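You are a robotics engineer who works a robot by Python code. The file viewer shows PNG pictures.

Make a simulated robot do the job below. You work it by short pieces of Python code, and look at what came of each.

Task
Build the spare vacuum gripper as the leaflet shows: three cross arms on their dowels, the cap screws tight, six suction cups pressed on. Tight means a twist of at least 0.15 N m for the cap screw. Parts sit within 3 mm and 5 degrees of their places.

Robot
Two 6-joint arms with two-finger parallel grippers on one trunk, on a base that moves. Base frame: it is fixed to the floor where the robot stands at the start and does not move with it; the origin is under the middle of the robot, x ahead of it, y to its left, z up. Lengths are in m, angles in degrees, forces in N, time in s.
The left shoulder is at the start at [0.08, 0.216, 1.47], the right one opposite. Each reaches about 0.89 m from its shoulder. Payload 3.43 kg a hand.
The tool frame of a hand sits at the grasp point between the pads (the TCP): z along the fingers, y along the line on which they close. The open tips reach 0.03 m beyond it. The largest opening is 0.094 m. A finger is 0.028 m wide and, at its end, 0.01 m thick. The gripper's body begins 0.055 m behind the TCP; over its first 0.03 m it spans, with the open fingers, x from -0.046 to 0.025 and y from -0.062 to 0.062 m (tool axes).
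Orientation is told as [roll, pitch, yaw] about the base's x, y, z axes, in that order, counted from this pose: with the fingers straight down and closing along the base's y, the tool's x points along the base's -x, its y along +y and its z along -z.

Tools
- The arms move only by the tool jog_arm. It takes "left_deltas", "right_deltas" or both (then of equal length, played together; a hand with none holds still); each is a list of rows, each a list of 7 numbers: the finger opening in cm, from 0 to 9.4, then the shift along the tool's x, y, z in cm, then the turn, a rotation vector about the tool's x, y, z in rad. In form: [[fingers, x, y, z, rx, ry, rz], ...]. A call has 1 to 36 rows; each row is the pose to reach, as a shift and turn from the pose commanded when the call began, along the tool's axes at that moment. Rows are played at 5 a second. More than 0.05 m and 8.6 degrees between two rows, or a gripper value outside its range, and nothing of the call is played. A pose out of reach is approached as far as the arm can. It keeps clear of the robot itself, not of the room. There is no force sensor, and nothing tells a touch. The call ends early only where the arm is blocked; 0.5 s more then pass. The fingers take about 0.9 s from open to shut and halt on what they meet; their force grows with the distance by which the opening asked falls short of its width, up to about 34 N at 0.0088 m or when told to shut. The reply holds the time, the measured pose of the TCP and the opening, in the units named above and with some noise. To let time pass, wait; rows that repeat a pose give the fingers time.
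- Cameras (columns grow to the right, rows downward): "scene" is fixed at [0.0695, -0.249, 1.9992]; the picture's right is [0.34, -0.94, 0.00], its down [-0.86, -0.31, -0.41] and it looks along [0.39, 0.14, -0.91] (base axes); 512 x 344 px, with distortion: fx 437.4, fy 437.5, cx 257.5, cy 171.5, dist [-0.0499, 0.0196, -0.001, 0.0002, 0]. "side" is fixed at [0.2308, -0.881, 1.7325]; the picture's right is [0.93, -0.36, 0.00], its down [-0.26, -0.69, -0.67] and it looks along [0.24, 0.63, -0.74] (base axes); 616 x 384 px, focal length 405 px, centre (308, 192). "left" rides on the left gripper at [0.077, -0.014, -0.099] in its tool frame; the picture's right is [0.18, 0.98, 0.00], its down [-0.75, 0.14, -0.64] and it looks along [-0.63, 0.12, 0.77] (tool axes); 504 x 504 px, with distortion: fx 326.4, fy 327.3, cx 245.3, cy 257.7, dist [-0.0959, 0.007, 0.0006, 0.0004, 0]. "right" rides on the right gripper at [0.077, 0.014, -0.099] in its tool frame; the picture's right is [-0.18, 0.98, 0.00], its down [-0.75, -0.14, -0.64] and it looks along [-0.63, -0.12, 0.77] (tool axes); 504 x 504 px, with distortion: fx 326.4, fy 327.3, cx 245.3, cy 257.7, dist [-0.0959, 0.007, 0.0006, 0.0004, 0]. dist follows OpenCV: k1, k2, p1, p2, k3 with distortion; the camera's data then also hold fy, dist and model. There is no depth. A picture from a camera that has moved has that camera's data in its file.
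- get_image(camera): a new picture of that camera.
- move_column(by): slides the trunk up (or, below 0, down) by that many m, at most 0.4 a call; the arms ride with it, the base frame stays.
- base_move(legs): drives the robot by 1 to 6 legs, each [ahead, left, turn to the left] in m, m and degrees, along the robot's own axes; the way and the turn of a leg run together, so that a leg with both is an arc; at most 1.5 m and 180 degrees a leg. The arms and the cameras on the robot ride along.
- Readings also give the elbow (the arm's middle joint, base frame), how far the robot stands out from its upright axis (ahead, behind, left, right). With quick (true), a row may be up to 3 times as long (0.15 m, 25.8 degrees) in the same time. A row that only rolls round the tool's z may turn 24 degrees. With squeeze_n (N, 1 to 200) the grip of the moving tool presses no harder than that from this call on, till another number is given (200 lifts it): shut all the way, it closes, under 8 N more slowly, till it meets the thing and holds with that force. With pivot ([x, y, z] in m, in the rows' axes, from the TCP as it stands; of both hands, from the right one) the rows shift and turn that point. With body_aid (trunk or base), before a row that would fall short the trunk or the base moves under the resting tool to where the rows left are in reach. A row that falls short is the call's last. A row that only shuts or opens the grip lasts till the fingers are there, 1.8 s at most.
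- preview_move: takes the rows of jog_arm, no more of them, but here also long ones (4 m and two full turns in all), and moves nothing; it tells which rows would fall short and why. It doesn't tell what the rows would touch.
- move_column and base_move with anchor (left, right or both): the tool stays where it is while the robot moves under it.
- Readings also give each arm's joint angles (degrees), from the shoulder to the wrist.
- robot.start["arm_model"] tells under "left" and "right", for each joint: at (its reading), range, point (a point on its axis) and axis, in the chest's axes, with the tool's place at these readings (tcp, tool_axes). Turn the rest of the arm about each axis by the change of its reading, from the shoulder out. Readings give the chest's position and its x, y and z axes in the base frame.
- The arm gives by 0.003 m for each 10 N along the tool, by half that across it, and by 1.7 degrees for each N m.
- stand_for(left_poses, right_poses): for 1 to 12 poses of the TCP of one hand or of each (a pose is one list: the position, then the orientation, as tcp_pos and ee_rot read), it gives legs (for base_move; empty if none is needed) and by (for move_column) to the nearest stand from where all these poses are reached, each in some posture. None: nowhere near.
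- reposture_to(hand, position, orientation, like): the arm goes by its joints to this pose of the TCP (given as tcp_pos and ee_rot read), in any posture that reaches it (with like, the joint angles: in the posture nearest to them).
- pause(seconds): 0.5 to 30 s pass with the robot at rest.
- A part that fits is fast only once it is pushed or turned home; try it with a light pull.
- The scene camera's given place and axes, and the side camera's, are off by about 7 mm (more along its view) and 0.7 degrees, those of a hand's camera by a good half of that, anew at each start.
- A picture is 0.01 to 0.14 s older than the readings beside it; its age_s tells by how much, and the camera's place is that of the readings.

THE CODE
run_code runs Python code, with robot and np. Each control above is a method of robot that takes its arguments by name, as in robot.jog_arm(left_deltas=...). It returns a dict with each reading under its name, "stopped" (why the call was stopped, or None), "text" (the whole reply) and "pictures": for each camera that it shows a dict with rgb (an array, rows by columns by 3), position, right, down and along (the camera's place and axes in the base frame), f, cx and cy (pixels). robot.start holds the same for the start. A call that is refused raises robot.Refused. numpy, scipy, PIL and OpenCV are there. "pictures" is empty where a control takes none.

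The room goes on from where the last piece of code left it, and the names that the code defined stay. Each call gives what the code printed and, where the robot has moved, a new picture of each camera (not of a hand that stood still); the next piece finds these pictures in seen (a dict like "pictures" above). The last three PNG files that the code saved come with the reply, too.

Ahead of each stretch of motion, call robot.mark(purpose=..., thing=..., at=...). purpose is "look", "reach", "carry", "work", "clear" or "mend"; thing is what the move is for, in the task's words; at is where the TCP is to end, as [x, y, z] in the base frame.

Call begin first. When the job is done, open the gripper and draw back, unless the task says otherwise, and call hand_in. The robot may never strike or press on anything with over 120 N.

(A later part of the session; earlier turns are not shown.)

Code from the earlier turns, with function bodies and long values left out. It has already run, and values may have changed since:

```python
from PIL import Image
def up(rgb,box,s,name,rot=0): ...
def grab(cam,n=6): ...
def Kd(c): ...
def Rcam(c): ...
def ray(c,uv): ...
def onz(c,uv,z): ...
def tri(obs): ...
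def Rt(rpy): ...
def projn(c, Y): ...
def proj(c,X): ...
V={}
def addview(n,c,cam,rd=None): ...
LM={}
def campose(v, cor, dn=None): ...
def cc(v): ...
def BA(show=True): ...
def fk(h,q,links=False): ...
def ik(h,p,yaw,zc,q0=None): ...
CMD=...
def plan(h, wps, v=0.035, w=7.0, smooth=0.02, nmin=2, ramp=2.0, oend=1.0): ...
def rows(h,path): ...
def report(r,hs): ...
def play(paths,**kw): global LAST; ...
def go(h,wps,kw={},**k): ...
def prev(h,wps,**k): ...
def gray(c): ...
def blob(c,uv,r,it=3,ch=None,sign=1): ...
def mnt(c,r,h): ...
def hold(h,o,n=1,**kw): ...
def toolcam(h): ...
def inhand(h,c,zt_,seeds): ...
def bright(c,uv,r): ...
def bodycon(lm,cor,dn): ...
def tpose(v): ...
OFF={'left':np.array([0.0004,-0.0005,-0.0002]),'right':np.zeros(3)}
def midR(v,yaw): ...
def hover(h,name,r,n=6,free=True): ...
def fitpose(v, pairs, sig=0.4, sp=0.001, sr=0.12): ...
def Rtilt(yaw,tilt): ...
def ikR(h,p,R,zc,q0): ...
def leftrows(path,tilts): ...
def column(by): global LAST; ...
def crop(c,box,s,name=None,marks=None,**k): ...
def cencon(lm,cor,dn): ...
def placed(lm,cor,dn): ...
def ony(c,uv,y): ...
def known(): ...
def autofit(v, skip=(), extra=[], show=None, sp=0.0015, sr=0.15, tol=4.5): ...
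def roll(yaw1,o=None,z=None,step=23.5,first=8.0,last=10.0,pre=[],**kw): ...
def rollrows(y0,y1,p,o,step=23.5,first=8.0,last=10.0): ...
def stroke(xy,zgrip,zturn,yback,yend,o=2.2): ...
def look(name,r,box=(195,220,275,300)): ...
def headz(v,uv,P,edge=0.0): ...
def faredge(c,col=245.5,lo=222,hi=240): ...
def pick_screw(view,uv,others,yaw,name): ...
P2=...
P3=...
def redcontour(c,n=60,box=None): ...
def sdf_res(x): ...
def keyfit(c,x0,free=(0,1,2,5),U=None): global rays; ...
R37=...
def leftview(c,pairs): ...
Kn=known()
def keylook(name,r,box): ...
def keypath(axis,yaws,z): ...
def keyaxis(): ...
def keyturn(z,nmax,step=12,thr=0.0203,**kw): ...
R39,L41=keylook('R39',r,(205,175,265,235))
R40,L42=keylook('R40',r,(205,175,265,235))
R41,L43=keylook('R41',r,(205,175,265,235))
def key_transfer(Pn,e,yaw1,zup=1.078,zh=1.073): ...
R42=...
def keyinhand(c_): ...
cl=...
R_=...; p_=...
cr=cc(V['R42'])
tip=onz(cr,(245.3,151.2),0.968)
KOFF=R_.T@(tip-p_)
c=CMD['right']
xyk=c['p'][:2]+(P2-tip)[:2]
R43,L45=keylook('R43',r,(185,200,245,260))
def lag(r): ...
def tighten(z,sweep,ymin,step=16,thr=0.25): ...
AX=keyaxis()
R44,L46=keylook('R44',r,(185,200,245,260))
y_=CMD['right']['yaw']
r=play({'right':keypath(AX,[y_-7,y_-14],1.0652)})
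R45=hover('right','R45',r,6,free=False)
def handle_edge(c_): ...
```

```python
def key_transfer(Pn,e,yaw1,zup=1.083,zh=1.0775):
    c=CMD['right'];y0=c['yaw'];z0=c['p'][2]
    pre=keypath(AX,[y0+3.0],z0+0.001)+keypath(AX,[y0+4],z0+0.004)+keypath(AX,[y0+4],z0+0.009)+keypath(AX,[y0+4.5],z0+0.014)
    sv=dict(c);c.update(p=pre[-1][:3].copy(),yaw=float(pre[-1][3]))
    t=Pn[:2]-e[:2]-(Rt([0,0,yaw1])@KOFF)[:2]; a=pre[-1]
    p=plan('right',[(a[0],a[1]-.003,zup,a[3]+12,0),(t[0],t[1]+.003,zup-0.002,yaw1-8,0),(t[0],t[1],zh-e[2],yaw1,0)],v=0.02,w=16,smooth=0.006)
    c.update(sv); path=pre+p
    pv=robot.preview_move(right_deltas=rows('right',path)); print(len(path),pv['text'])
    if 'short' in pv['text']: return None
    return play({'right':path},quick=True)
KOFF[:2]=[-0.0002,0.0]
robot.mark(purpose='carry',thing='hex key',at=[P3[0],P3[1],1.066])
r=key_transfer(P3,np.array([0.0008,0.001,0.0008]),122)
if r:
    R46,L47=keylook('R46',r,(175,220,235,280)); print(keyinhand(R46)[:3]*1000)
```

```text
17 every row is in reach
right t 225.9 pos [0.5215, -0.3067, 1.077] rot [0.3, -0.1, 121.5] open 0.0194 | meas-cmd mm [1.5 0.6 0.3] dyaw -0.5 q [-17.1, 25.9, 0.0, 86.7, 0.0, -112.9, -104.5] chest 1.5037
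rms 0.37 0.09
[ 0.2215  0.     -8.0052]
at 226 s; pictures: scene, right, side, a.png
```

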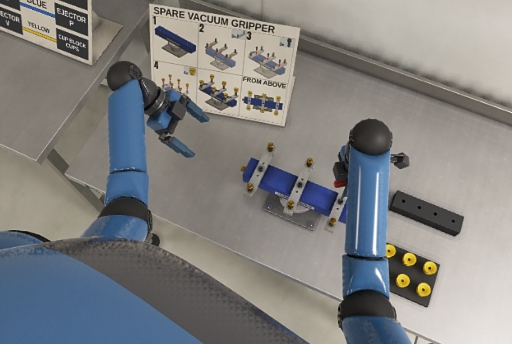

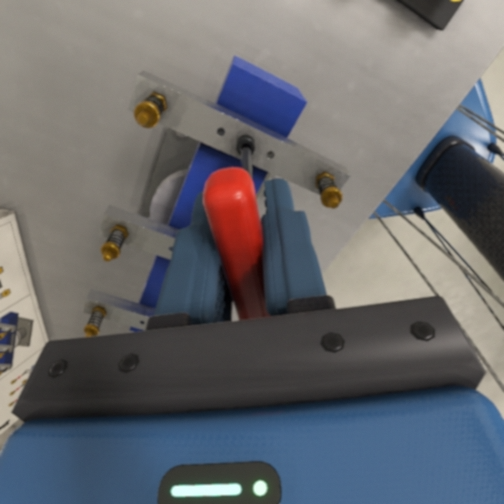

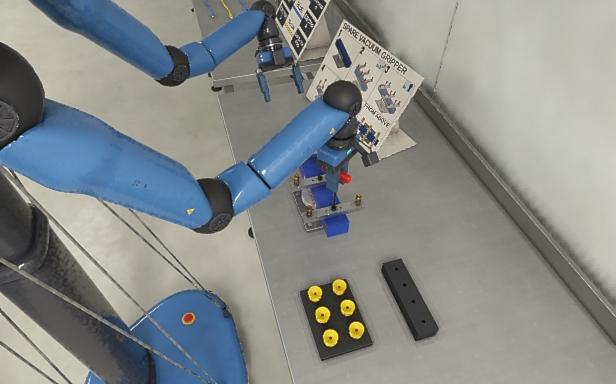

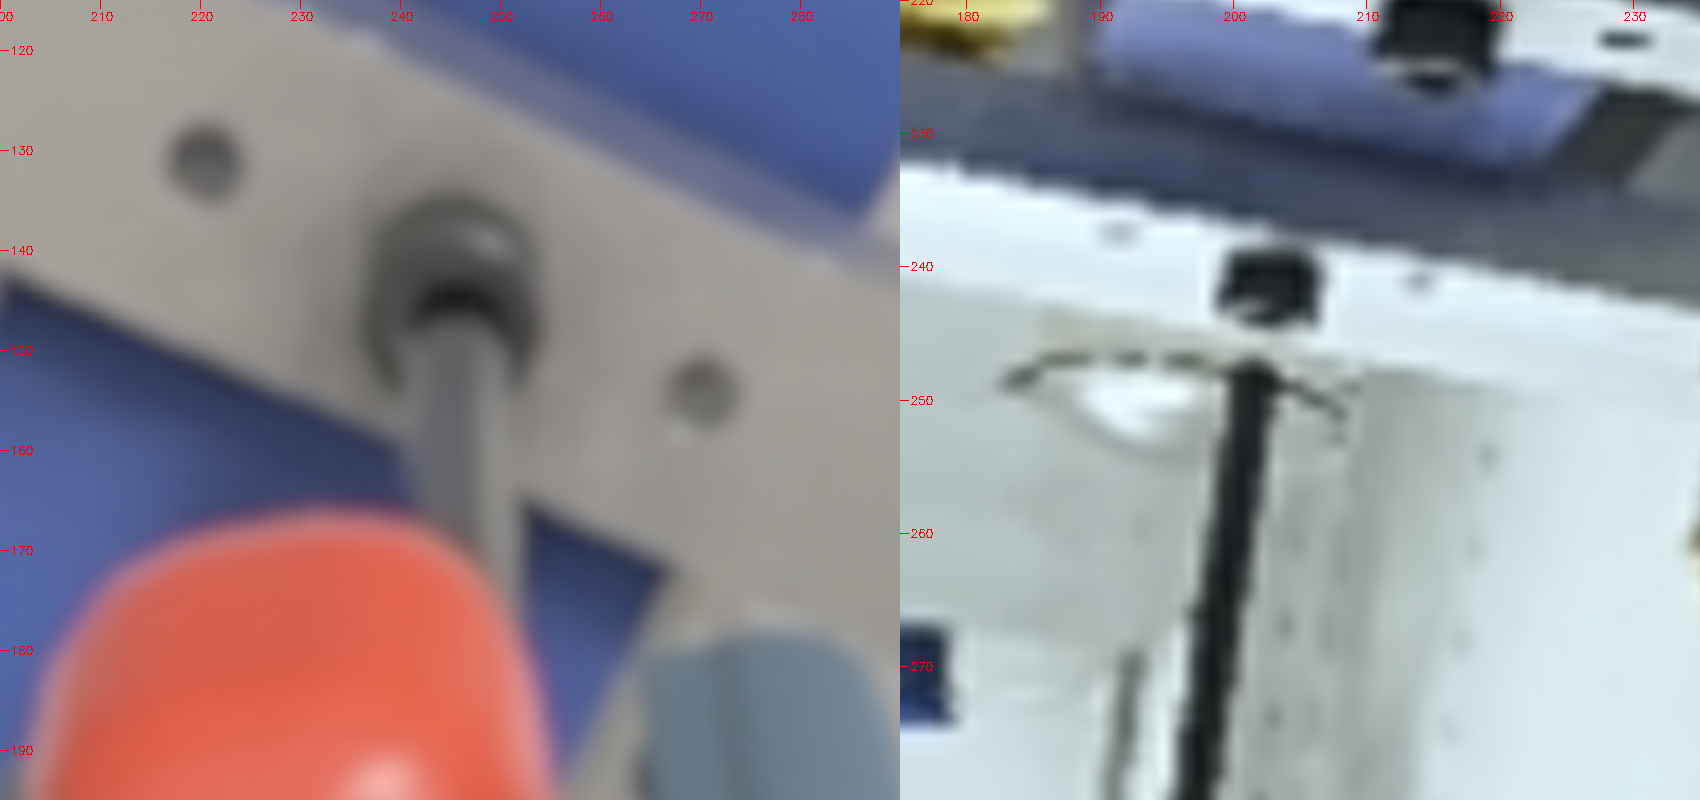

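```python
import inspect
p_,R_=fitpose(V['R46'],[(Kn['P3f'],(220.5,131.2)),(Kn['P3n'],(270.3,154.3))],sp=.0008,sr=.12)
print(p_,CMD['right']['p'])
tip=onz(cc(V['R46']),(245.7,151.2),p_[2]-0.1065); print('tip',tip,'P3',P3,(P3-tip)*1000)
print('model tip',p_+R_@KOFF)
print(proj(cc(V['R46']),np.r_[P3[:2],0.9655]))
c=grab('right',6);l=grab('left',8)
a=crop(c,(200,115,290,195),10,grid=10,gamma=.6);b=crop(l,(180,220,225,270),16,grid=10)
Image.fromarray(np.hstack([a,b[:800]])).save('a.png')
```

```text
fit dn [0.   0.58 0.16] [ 0.03 -0.01  0.02] res px [-0.1  0.2  0.  -0.2]
[ 0.5215 -0.3061  1.0772] [ 0.52   -0.3073  1.0767]
tip [ 0.5207 -0.3055  0.9707] P3 [ 0.5207 -0.3061  0.9573] [  0.0435  -0.6582 -13.3654]
model tip [ 0.5208 -0.306   0.9707]
[[245.9622 147.3613]]
at 226 s; pictures: a.png
```

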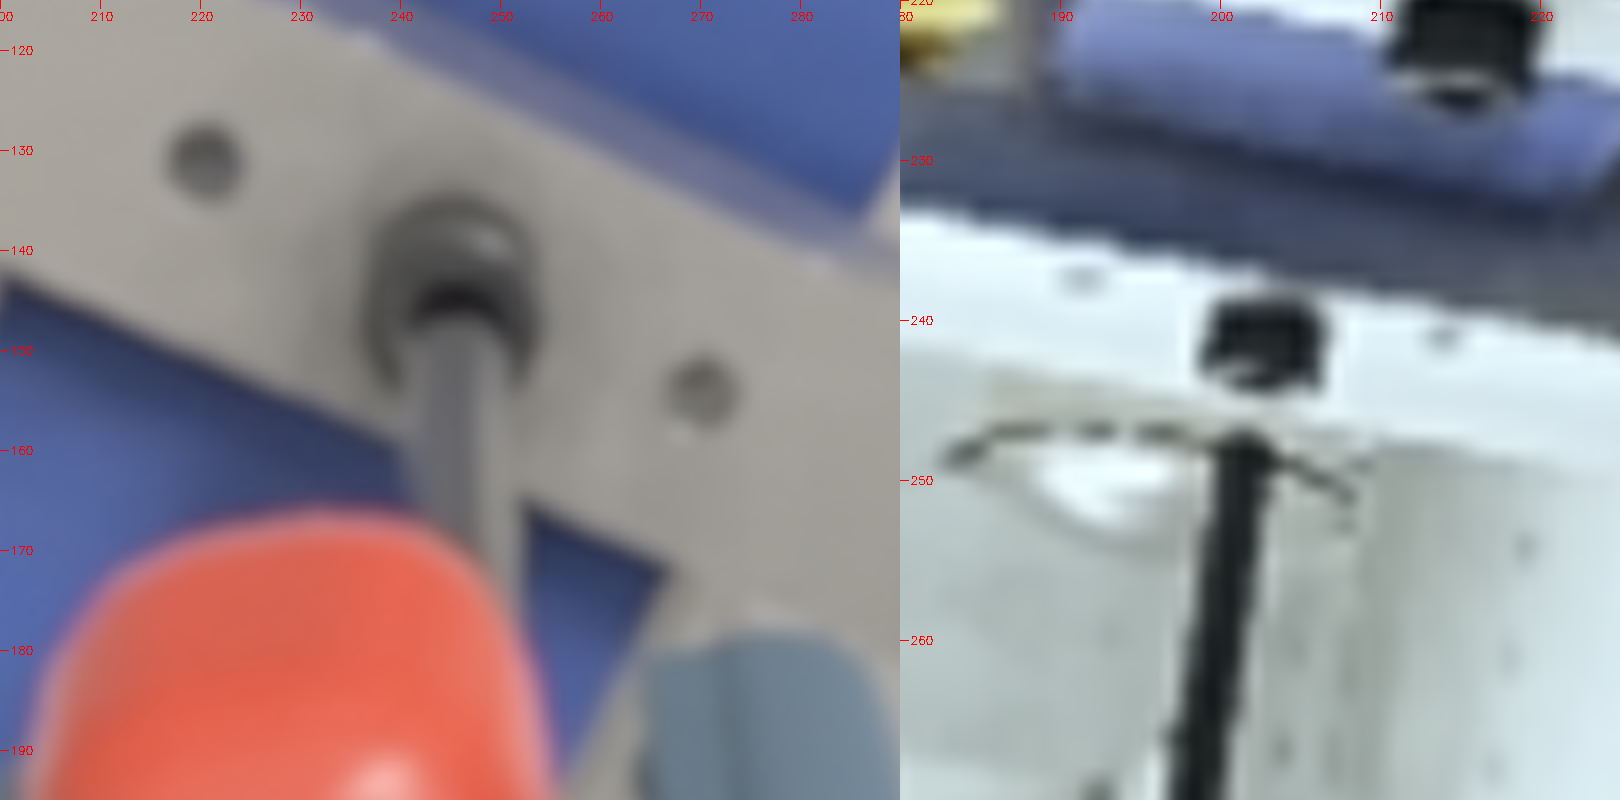

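```python
c=CMD['right']; t=c['p'][:2]+np.array([0.0,-0.0004])
robot.mark(purpose='carry',thing='hex key into third cap screw',at=[float(t[0]),float(t[1]),1.0675])
r=go('right',[(t[0],t[1],1.0675,122,0)],v=0.005)
keylook('R47',r,(180,220,225,270)); print(lag(r))
```

```text
right t 226.8 pos [0.5219, -0.3059, 1.0702] rot [0.2, 0.1, 122.1] open 0.0194 | meas-cmd mm [1.9 1.8 2.7] dyaw 0.1 q [-17.0, 25.6, 0.0, 86.0, 0.0, -111.7, -105.0] chest 1.5037
0.09999999999999432
at 227 s; pictures: scene, right, side, a.png
```

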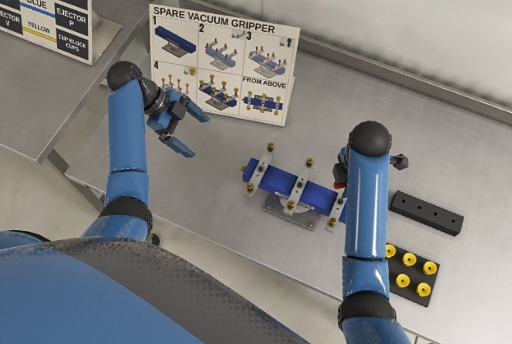

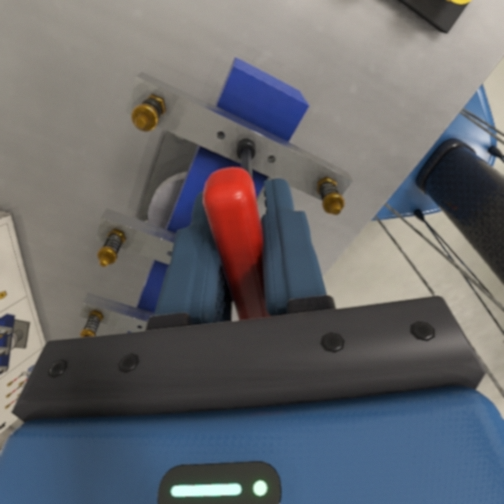

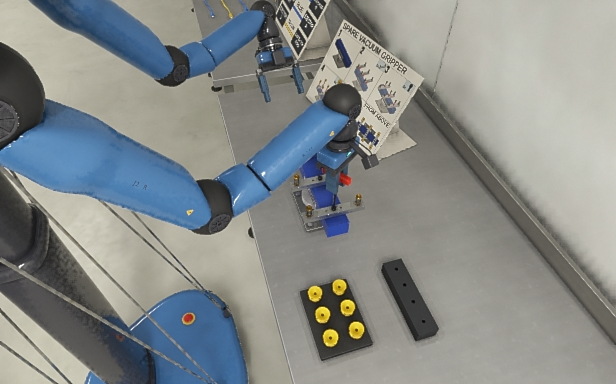

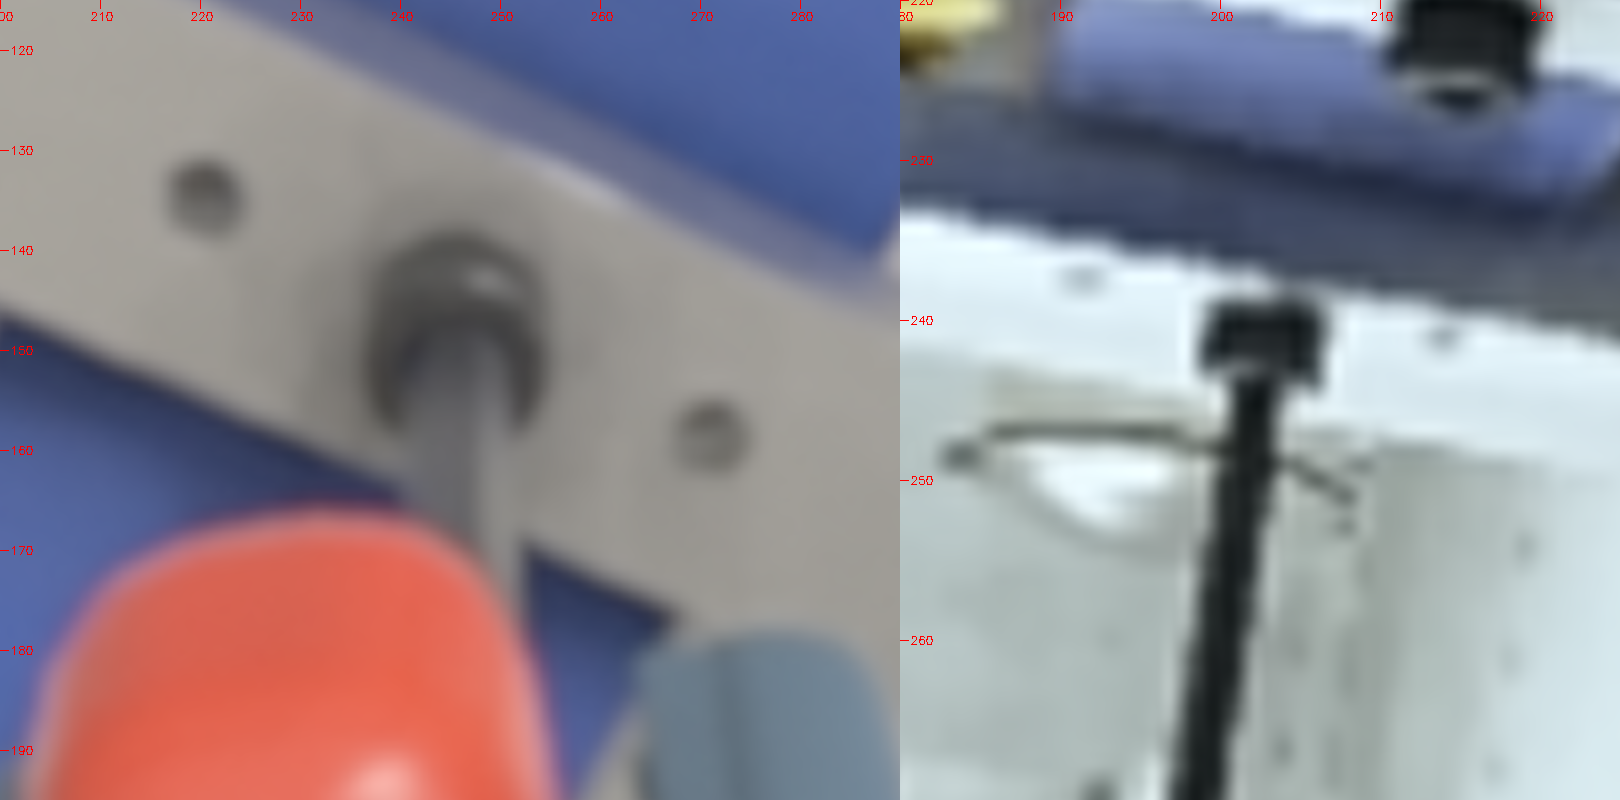

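```python
AX=keyaxis()+np.array([0.0003,0.0003]); print(AX)
robot.mark(purpose='work',thing='third cap screw',at=[float(AX[0]),float(AX[1]),1.0652])
r=tighten(1.0652,128,-150)
keylook('R48',r,(180,220,225,270)); print(lag(r),CMD['right']['yaw'])
```

```text
[ 0.5202 -0.3072]
right t 230.7 pos [0.5203, -0.3063, 1.0647] rot [0.2, 0.2, -9.0] open 0.0194 | meas-cmd mm [ 0.3  0.9 -0.5] dyaw 0.0 q [-17.1, 25.3, 0.0, 85.8, 0.1, -111.1, 26.0] chest 1.5037
right t 231.6 pos [0.5204, -0.3062, 1.0647] rot [0.1, 0.1, -24.8] open 0.0194 | meas-cmd mm [ 0.3  0.9 -0.5] dyaw 0.2 q [-17.1, 25.3, 0.0, 85.8, 0.2, -111.1, 41.8] chest 1.5037
right t 233.0 pos [0.5206, -0.3062, 1.0647] rot [0.1, 0.2, -40.7] open 0.0194 | meas-cmd mm [ 0.5  0.9 -0.5] dyaw 0.3 q [-17.0, 25.3, 0.0, 85.7, 0.3, -111.0, 57.9] chest 1.5037
0.30000000000001137 -41.0
at 233 s; pictures: scene, right, side, a.png
```

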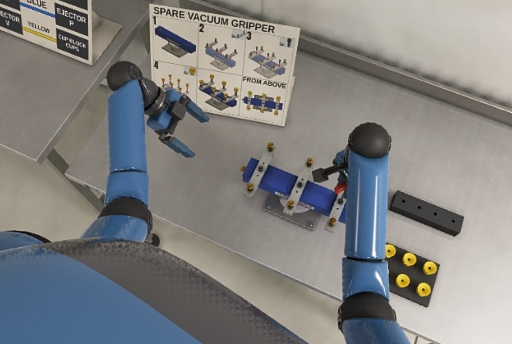

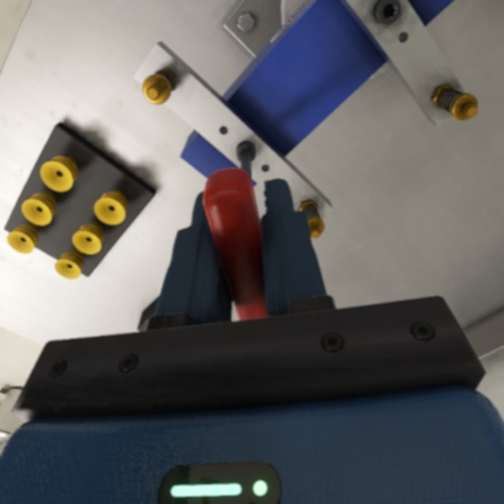

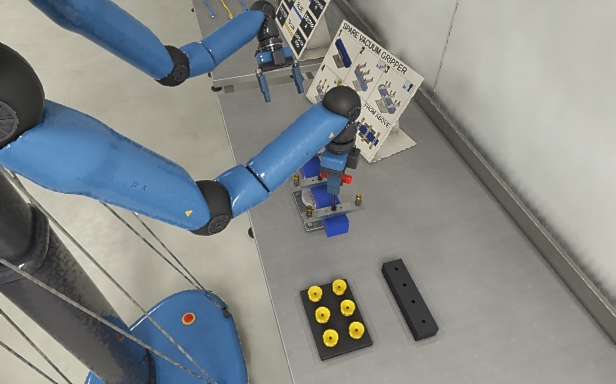

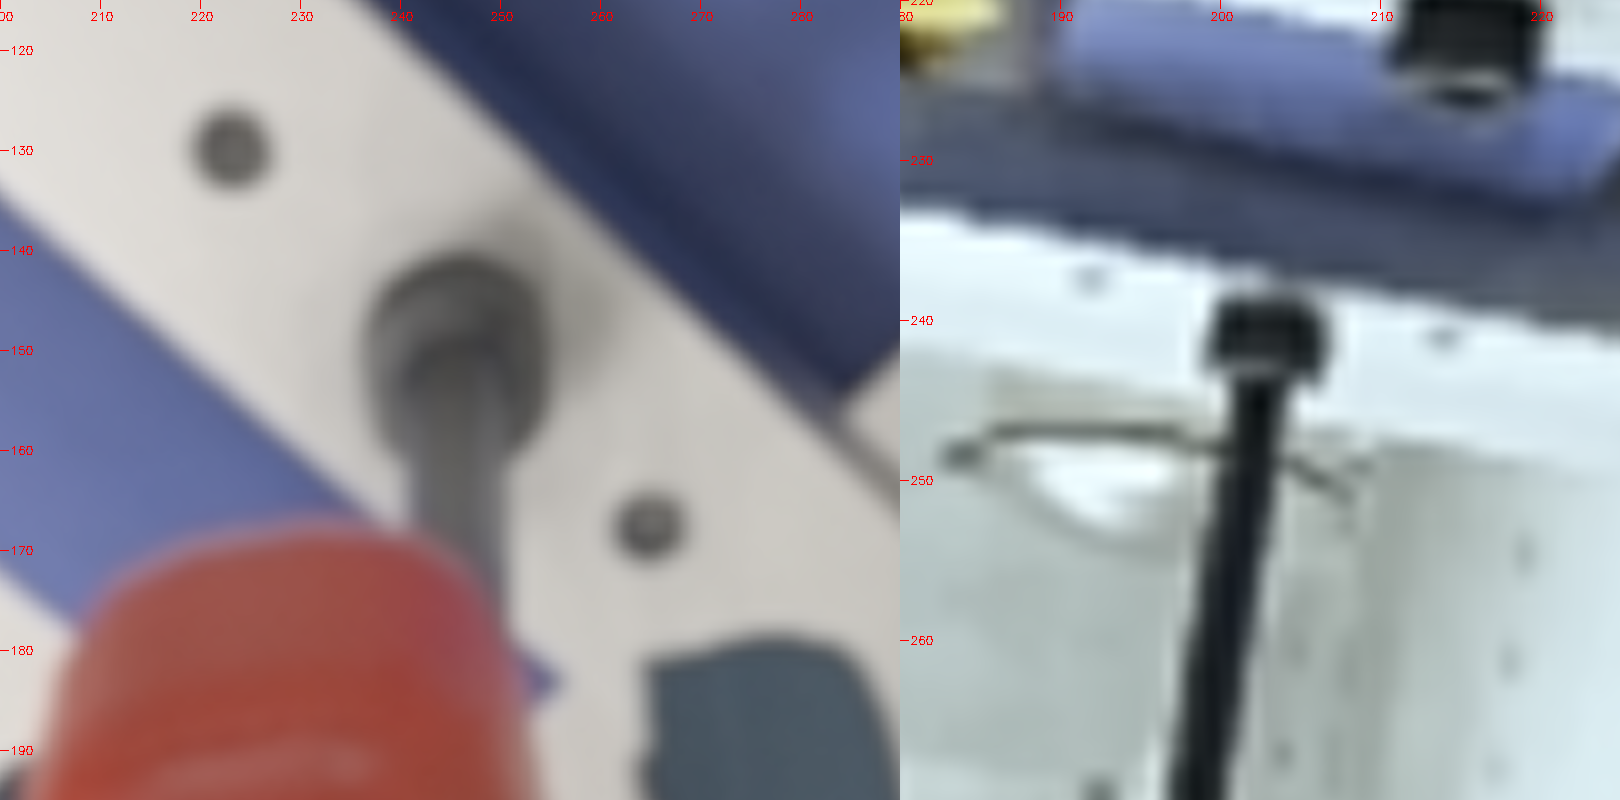

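```python
y_=CMD['right']['yaw']
r=play({'right':keypath(AX,[y_-7,y_-14,y_-20],1.0652)})
keylook('R49',r,(180,220,225,270)); print(lag(r),CMD['right']['yaw'])
```

```text
right t 234.0 pos [0.5221, -0.3059, 1.0666] rot [0.1, 0.3, -60.7] open 0.0194 | meas-cmd mm [2.  1.1 1.4] dyaw 0.3 q [-17.0, 25.4, 0.0, 85.5, 0.3, -111.0, 77.6] chest 1.5037
0.30000000000001137 -61.0
at 234 s; pictures: scene, right, side, a.png
```

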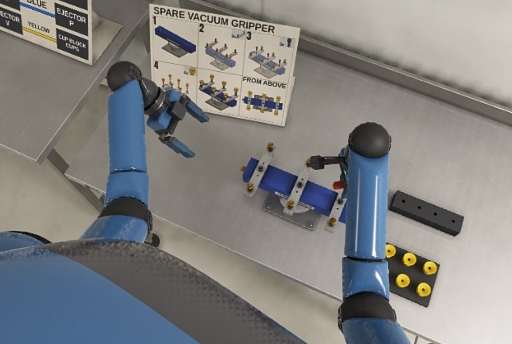

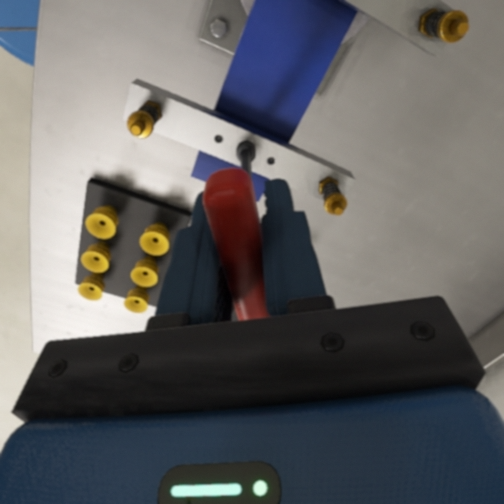

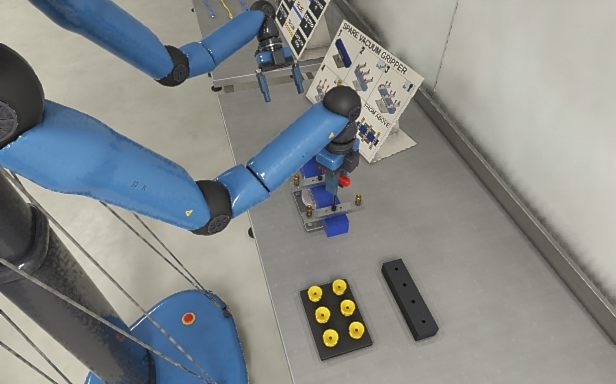

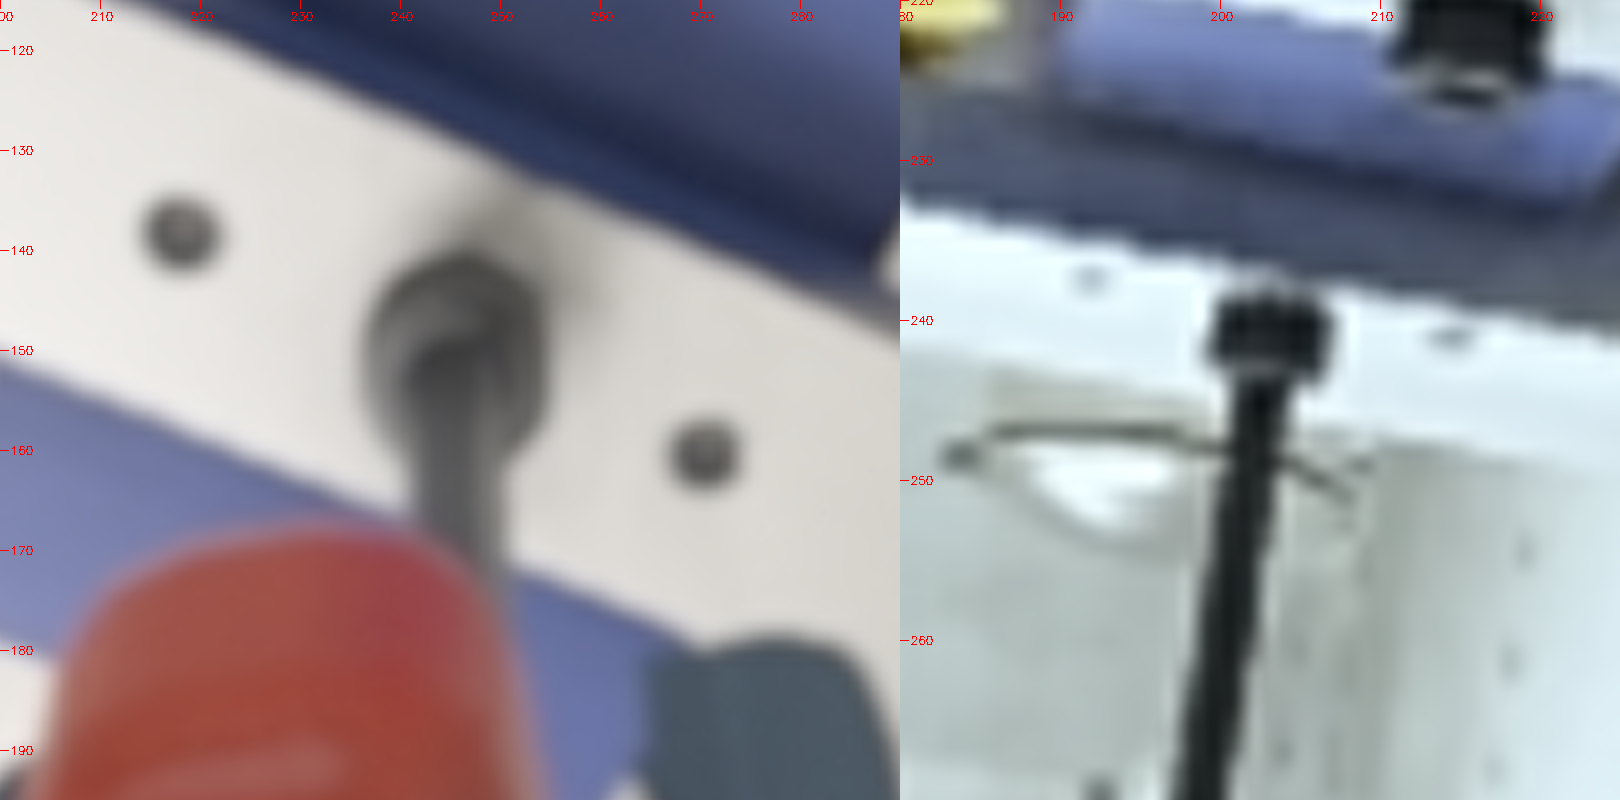

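```python
ks=[k for k in V if k[0]=='R' and k[1:].isdigit() and int(k[1:])>=38]; print(ks)
ims=[]
for k in ks:
    v=V[k]; im=crop(v['c'],(195,135,295,335),3,gamma=.6)
    I=Image.fromarray(im); 
    from PIL import ImageDraw
    d=ImageDraw.Draw(I); d.text((3,3),k,fill=(255,255,0)); d.line([(0,555),(300,555)],fill=(0,255,0)); d.line([(165,400),(165,600)],fill=(0,255,0)); ims.append(np.array(I))
    print(k,np.round(v['cmd'],4),np.round(v['read'],4))
while len(ims)%6: ims.append(np.zeros_like(ims[0]))
Image.fromarray(np.vstack([np.hstack(ims[i:i+6]) for i in range(0,len(ims),6)])).save('a.png')
```

```text
['R38', 'R39', 'R40', 'R41', 'R42', 'R43', 'R44', 'R45', 'R46', 'R47', 'R48', 'R49']
R38 [ 0.5353 -0.0858  1.064 ] [ 0.5366 -0.0865  1.0661]
R39 [ 0.5359 -0.0862  1.0628] [ 0.5365 -0.0863  1.0619]
R40 [ 0.5354 -0.0881  1.0622] [ 0.5366 -0.0862  1.0632]
R41 [ 0.5342 -0.0876  1.0618] [ 0.536  -0.0872  1.0636]
R42 [ 0.5268 -0.1956  1.073 ] [ 0.5281 -0.1955  1.0742]
R43 [ 0.5274 -0.198   1.0675] [ 0.5283 -0.1964  1.0693]
R44 [ 0.5269 -0.1964  1.0652] [ 0.5279 -0.1966  1.0661]
R45 [ 0.5271 -0.1964  1.0652] [ 0.5281 -0.1967  1.0661]
R46 [ 0.52   -0.3073  1.0767] [ 0.5215 -0.3067  1.077 ]
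R47 [ 0.52   -0.3077  1.0675] [ 0.5219 -0.3059  1.0702]
R48 [ 0.5201 -0.3071  1.0652] [ 0.5206 -0.3062  1.0647]
R49 [ 0.5201 -0.307   1.0652] [ 0.5221 -0.3059  1.0666]
at 234 s; pictures: a.png
```

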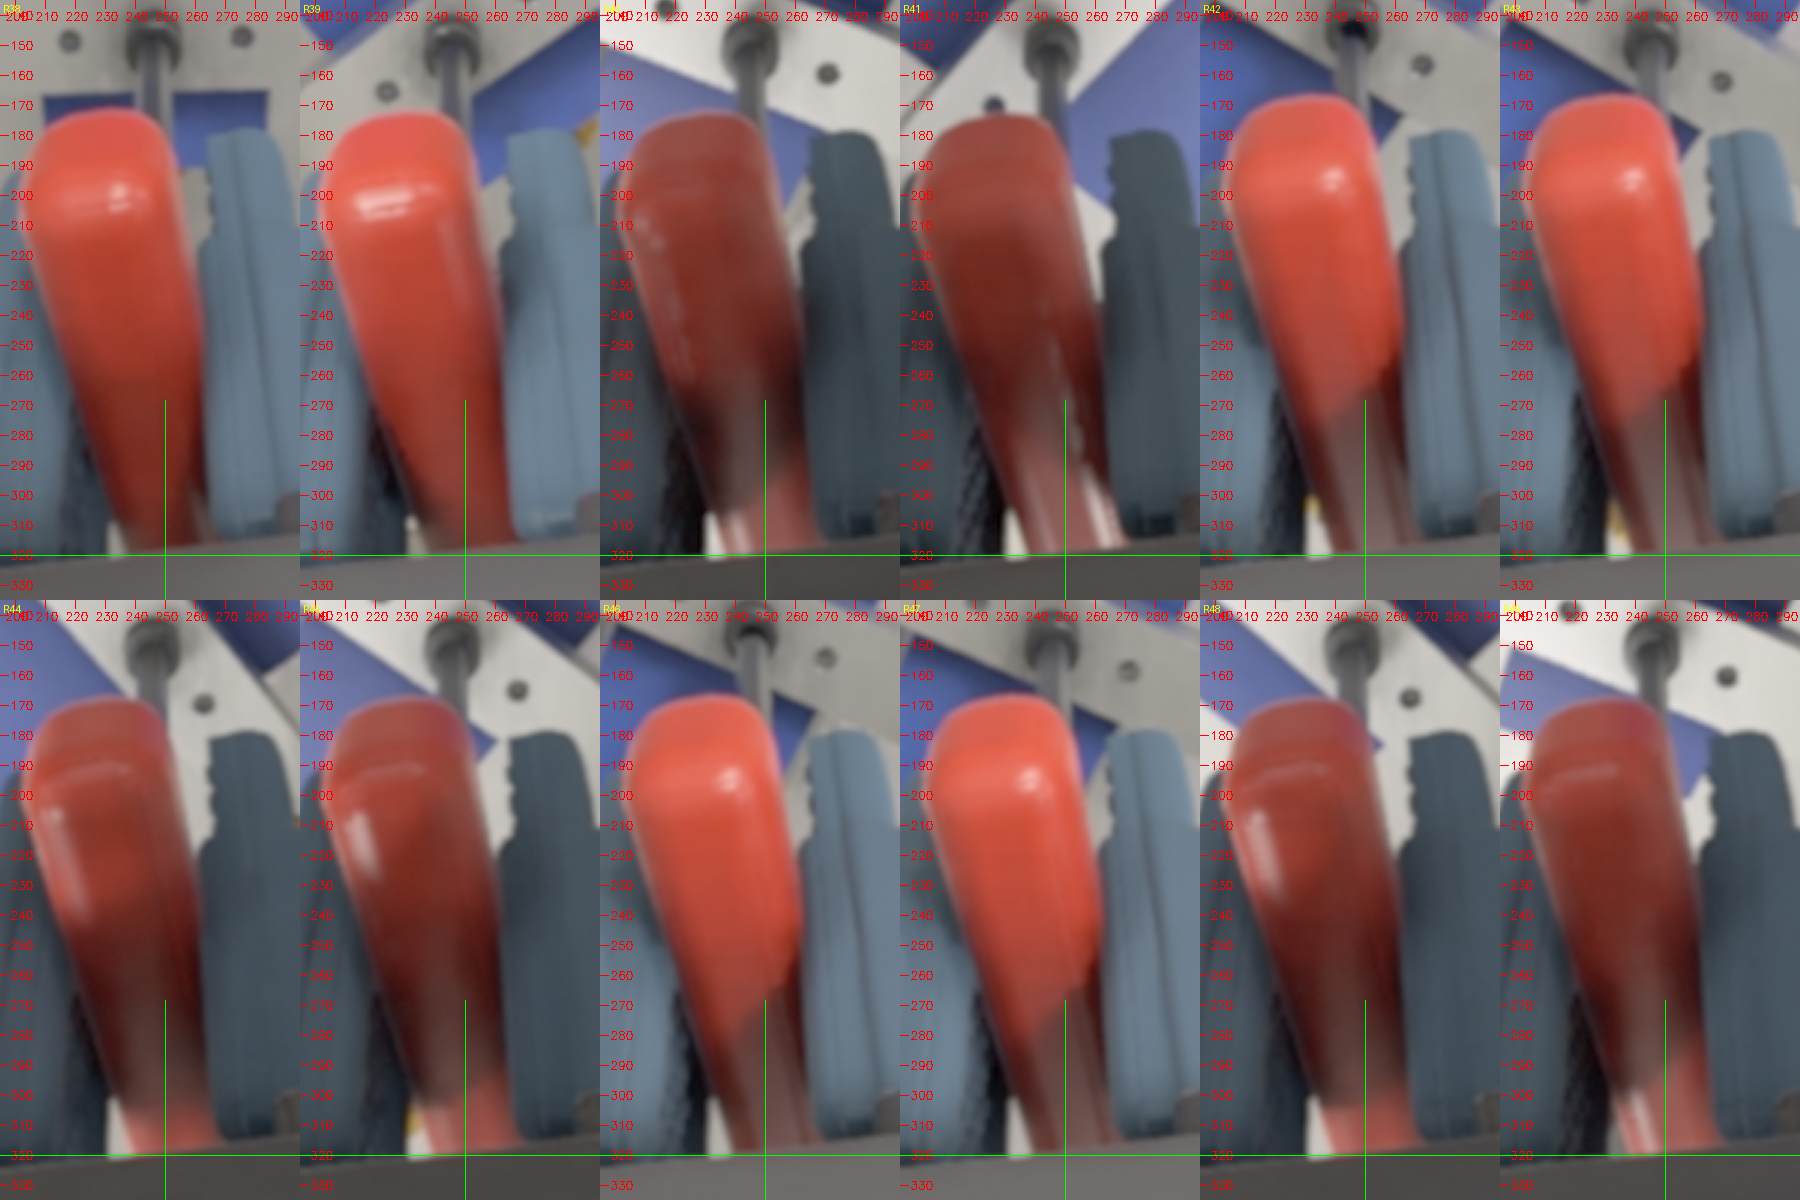

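```python
c=CMD['right'];y0=c['yaw'];z0=c['p'][2]
pre=keypath(AX,[y0+3.0],z0+0.001)+keypath(AX,[y0+4],z0+0.004)+keypath(AX,[y0+4],z0+0.009)+keypath(AX,[y0+4.5],z0+0.015)
sv=dict(c);c.update(p=pre[-1][:3].copy(),yaw=float(pre[-1][3]))
a=pre[-1]
p=plan('right',[(a[0]+.002,a[1]-.012,1.086,a[3]+3,0),(0.56,-0.43,1.08,-35,0),(0.6102,-0.6125,1.015,-4,0),(0.6102,-0.6137,0.990,-3.8,0)],v=0.035,w=7,smooth=0.015)
c.update(sv); path=pre+p
print(len(path)); 
pv=robot.preview_move(right_deltas=rows('right',path)); print(pv['text'])
pv=robot.preview_move(right_deltas=rows('right',path+[np.r_[0.6102,-0.6137,z,-3.8,0] for z in (0.97,0.96,0.955,0.95,0.946)])); print(pv['text'])
print(OFF); print({k:np.round(v,4) for k,v in LM.items()})
```

```text
16
every row is in reach
every row is in reach
{'left': array([ 0.0004, -0.0005, -0.0002]), 'right': array([0., 0., 0.])}
{'B': array([0.4665, 0.0933, 0.8524]), 'Ba': array([0.4657, 0.1121, 0.8524]), 'Bb': array([0.467 , 0.0743, 0.8524]), 'C': array([ 0.6886, -0.2124,  0.8523]), 'Ca': array([ 0.6977, -0.1957,  0.8524]), 'Cb': array([ 0.6795, -0.2291,  0.8524]), 'c1': array([ 0.5666, -0.049 ,  0.9433]), 'c2': array([ 0.5463, -0.3473,  0.9433]), 'h1': array([ 0.5361, -0.087 ,  0.9434]), 'h2': array([ 0.5285, -0.1964,  0.9433]), 'h3': array([ 0.5208, -0.306 ,  0.9433]), 'k1': array([ 0.6457, -0.4515,  0.875 ]), 'k2': array([ 0.5836, -0.6362,  0.8749]), 'kh': array([ 0.6093, -0.6136,  0.875 ]), 'leaf': array([ 0.747 , -0.0865,  0.8437]), 's1': array([ 0.6193, -0.4736,  0.8818]), 's2': array([ 0.6161, -0.5186,  0.8818]), 's3': array([ 0.6131, -0.5634,  0.8817]), 't1': array([ 0.3825, -0.4318,  0.8486]), 't3': array([ 0.4889, -0.6088,  0.8486]), 't4': array([ 0.3705, -0.6003,  0.8486]), 'u1': array([ 0.4693, -0.4684,  0.8739]), 'u2': array([ 0.4654,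 -0.5234,  0.874 ]), 'u3': array([ 0.4615, -0.5784,  0.874 ]), 'u4': array([ 0.4093, -0.4643,  0.874 ]), 'u5': array([ 0.4055, -0.5194,  0.874 ]), 'u6': array([ 0.4015, -0.5741,  0.874 ]), 'A': array([0.562 , 0.3793, 0.8524]), 'Cp1': array([ 0.719 , -0.156 ,  0.8871]), 'Cp2': array([ 0.6581, -0.2685,  0.887 ]), 'B2': array([0.4182, 0.1663, 0.8524]), 'B2a': array([0.4165, 0.1851, 0.8524]), 'B2b': array([0.42  , 0.1473, 0.8524]), 'B2e': array([0.4374, 0.0882, 0.8524]), 'B2p2': array([0.4237, 0.102 , 0.887 ]), 'B2p1': array([0.4124, 0.2298, 0.887 ]), 'c0': array([ 0.5115, -0.0452,  0.9431]), 'd1n': array([ 0.5171, -0.0857,  0.953 ]), 'd2f': array([ 0.5476, -0.1978,  0.9532]), 'd2n': array([ 0.5094, -0.195 ,  0.9531]), 'd1f': array([ 0.5553, -0.0883,  0.9531]), 'd3f': array([ 0.54  , -0.3073,  0.9531]), 'Aa': array([0.5807, 0.3828, 0.8524]), 'Ab': array([0.5434, 0.3757, 0.8524]), 'Ap1': array([0.4997, 0.3673, 0.887 ]), 'Ap2': array([0.6253, 0.3914, 0.887 ]), 'd3n': array([ 0.5017, -0.3045,  0.9531]), 'P1': array([ 0.536 , -0.0869,  0.9573]), 'P2': array([ 0.5283, -0.1963,  0.9573]), 'P2f': array([ 0.5471, -0.1975,  0.9574]), 'P2n': array([ 0.5094, -0.195 ,  0.9573]), 'P3': array([ 0.5207, -0.3061,  0.9573]), 'T1f': array([ 0.5998, -0.0911,  0.992 ]), 'T2f': array([ 0.5921, -0.2002,  0.9919]), 'P1f': array([ 0.5547, -0.088 ,  0.9573])}
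at 234 s; pictures: scene, side
```

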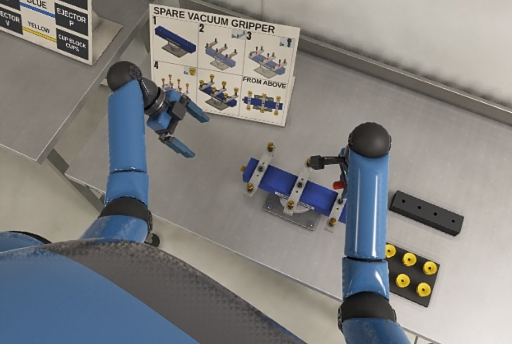

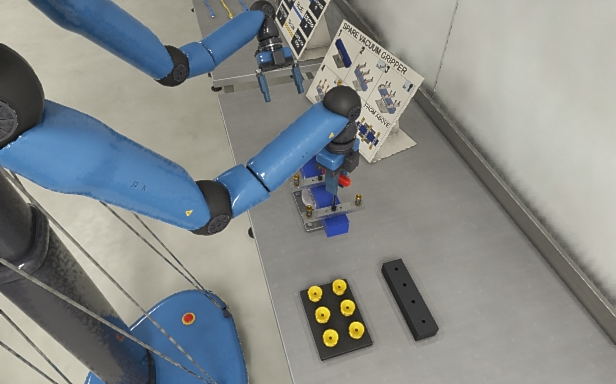

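```python
robot.mark(purpose='carry',thing='hex key back to its block',at=[0.6102,-0.6137,0.990])
r=play({'right':path})
R50=hover('right','R50',r,6,free=False)
Image.fromarray(crop(R50,(190,90,300,200),9,grid=10,gamma=.5)).save('a.png')
```

```text
right t 237.6 pos [0.6094, -0.6128, 0.9887] rot [-0.1, 0.0, -4.0] open 0.0194 | meas-cmd mm [-0.8  0.9 -1.3] dyaw -0.2 q [15.7, 43.3, 0.0, 40.4, -0.1, -83.7, -11.8] chest 1.5037
at 238 s; pictures: scene, right, side, a.png
```

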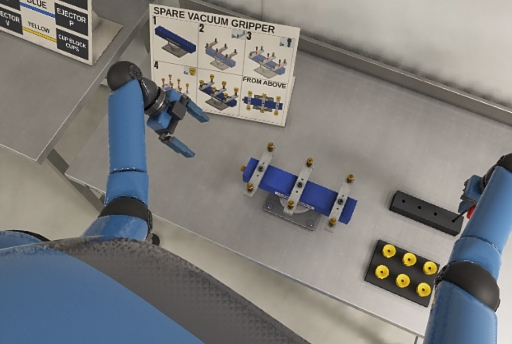

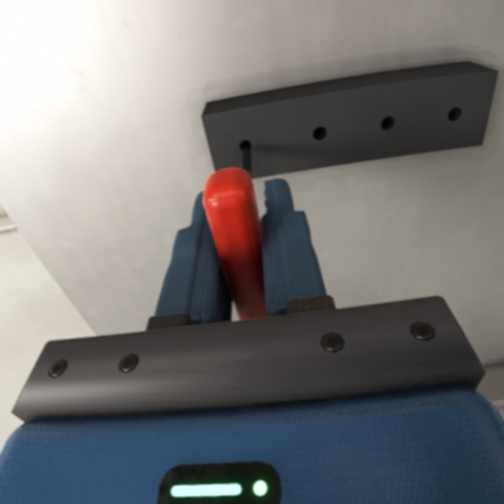

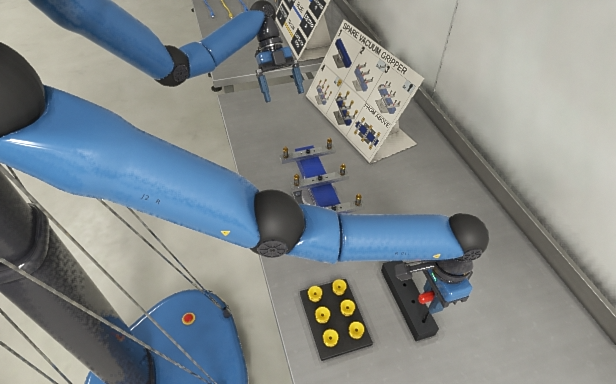

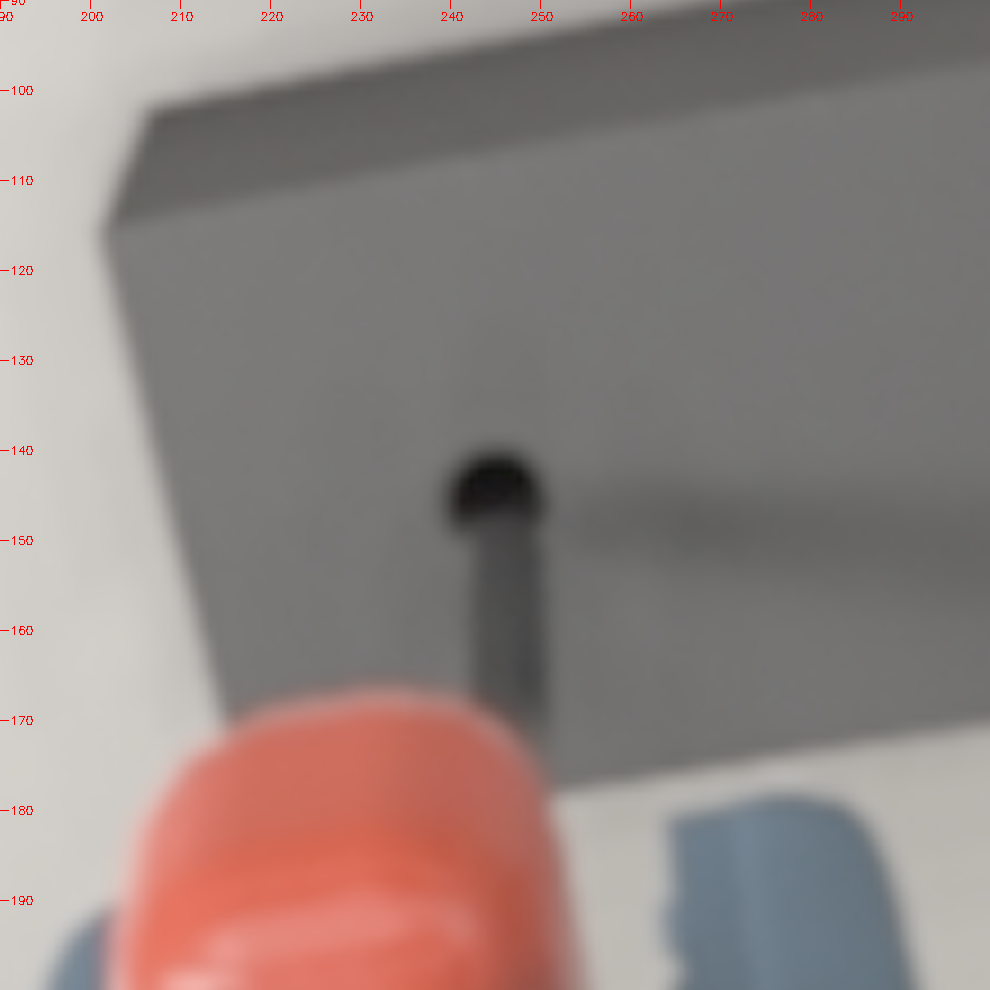

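```python
v=V['R50']; cam=cc(v); p_,R_=tpose(v)
hole=onz(cam,(245.0,145.2),0.8748); tip=onz(cam,(246.1,151.4),p_[2]-0.1065)
print(p_,hole,tip,(hole-tip)*1000, p_+R_@KOFF)
for k,uv in (('s3',(320,133)),('s2',(388,123.5)),('s1',(454.5,115))):
    print(k,onz(cam,uv,0.8748),LM[k])
```

```text
[ 0.6094 -0.6128  0.9887] [ 0.6088 -0.6134  0.8748] [ 0.6103 -0.613   0.8822] [-1.5623 -0.378  -7.4   ] [ 0.6096 -0.613   0.8822]
s3 [ 0.6127 -0.5632  0.8748] [ 0.6131 -0.5634  0.8817]
s2 [ 0.6164 -0.5185  0.8748] [ 0.6161 -0.5186  0.8818]
s1 [ 0.6199 -0.474   0.8748] [ 0.6193 -0.4736  0.8818]
at 238 s; pictures: none, as the robot has not moved
```

```python
c=CMD['right']; t=c['p'][:2]+np.array([-0.0011,-0.0003])
robot.mark(purpose='carry',thing='hex key into its block',at=[float(t[0]),float(t[1]),0.951])
path=[np.r_[t,z,-3.8,0] for z in (0.988,0.984,0.979,0.972,0.963,0.955,0.951)]
r=play({'right':path})
R51=hover('right','R51',r,4,free=False)
a=crop(V['R49']['c'],(70,170,200,320),7,grid=10,gamma=.7); b=crop(V['R48']['c'],(0,130,130,280),7,grid=10,gamma=.7)
Image.fromarray(np.hstack([a,b])).save('a.png')
```

```text
right t 239.3 pos [0.6084, -0.6132, 0.949] rot [-0.1, 0.1, -4.0] open 0.0194 | meas-cmd mm [-0.7  0.8 -2. ] dyaw -0.2 q [15.8, 49.7, 0.0, 20.7, -0.1, -70.4, -11.8] chest 1.5037
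at 239 s; pictures: scene, right, side, a.png
```

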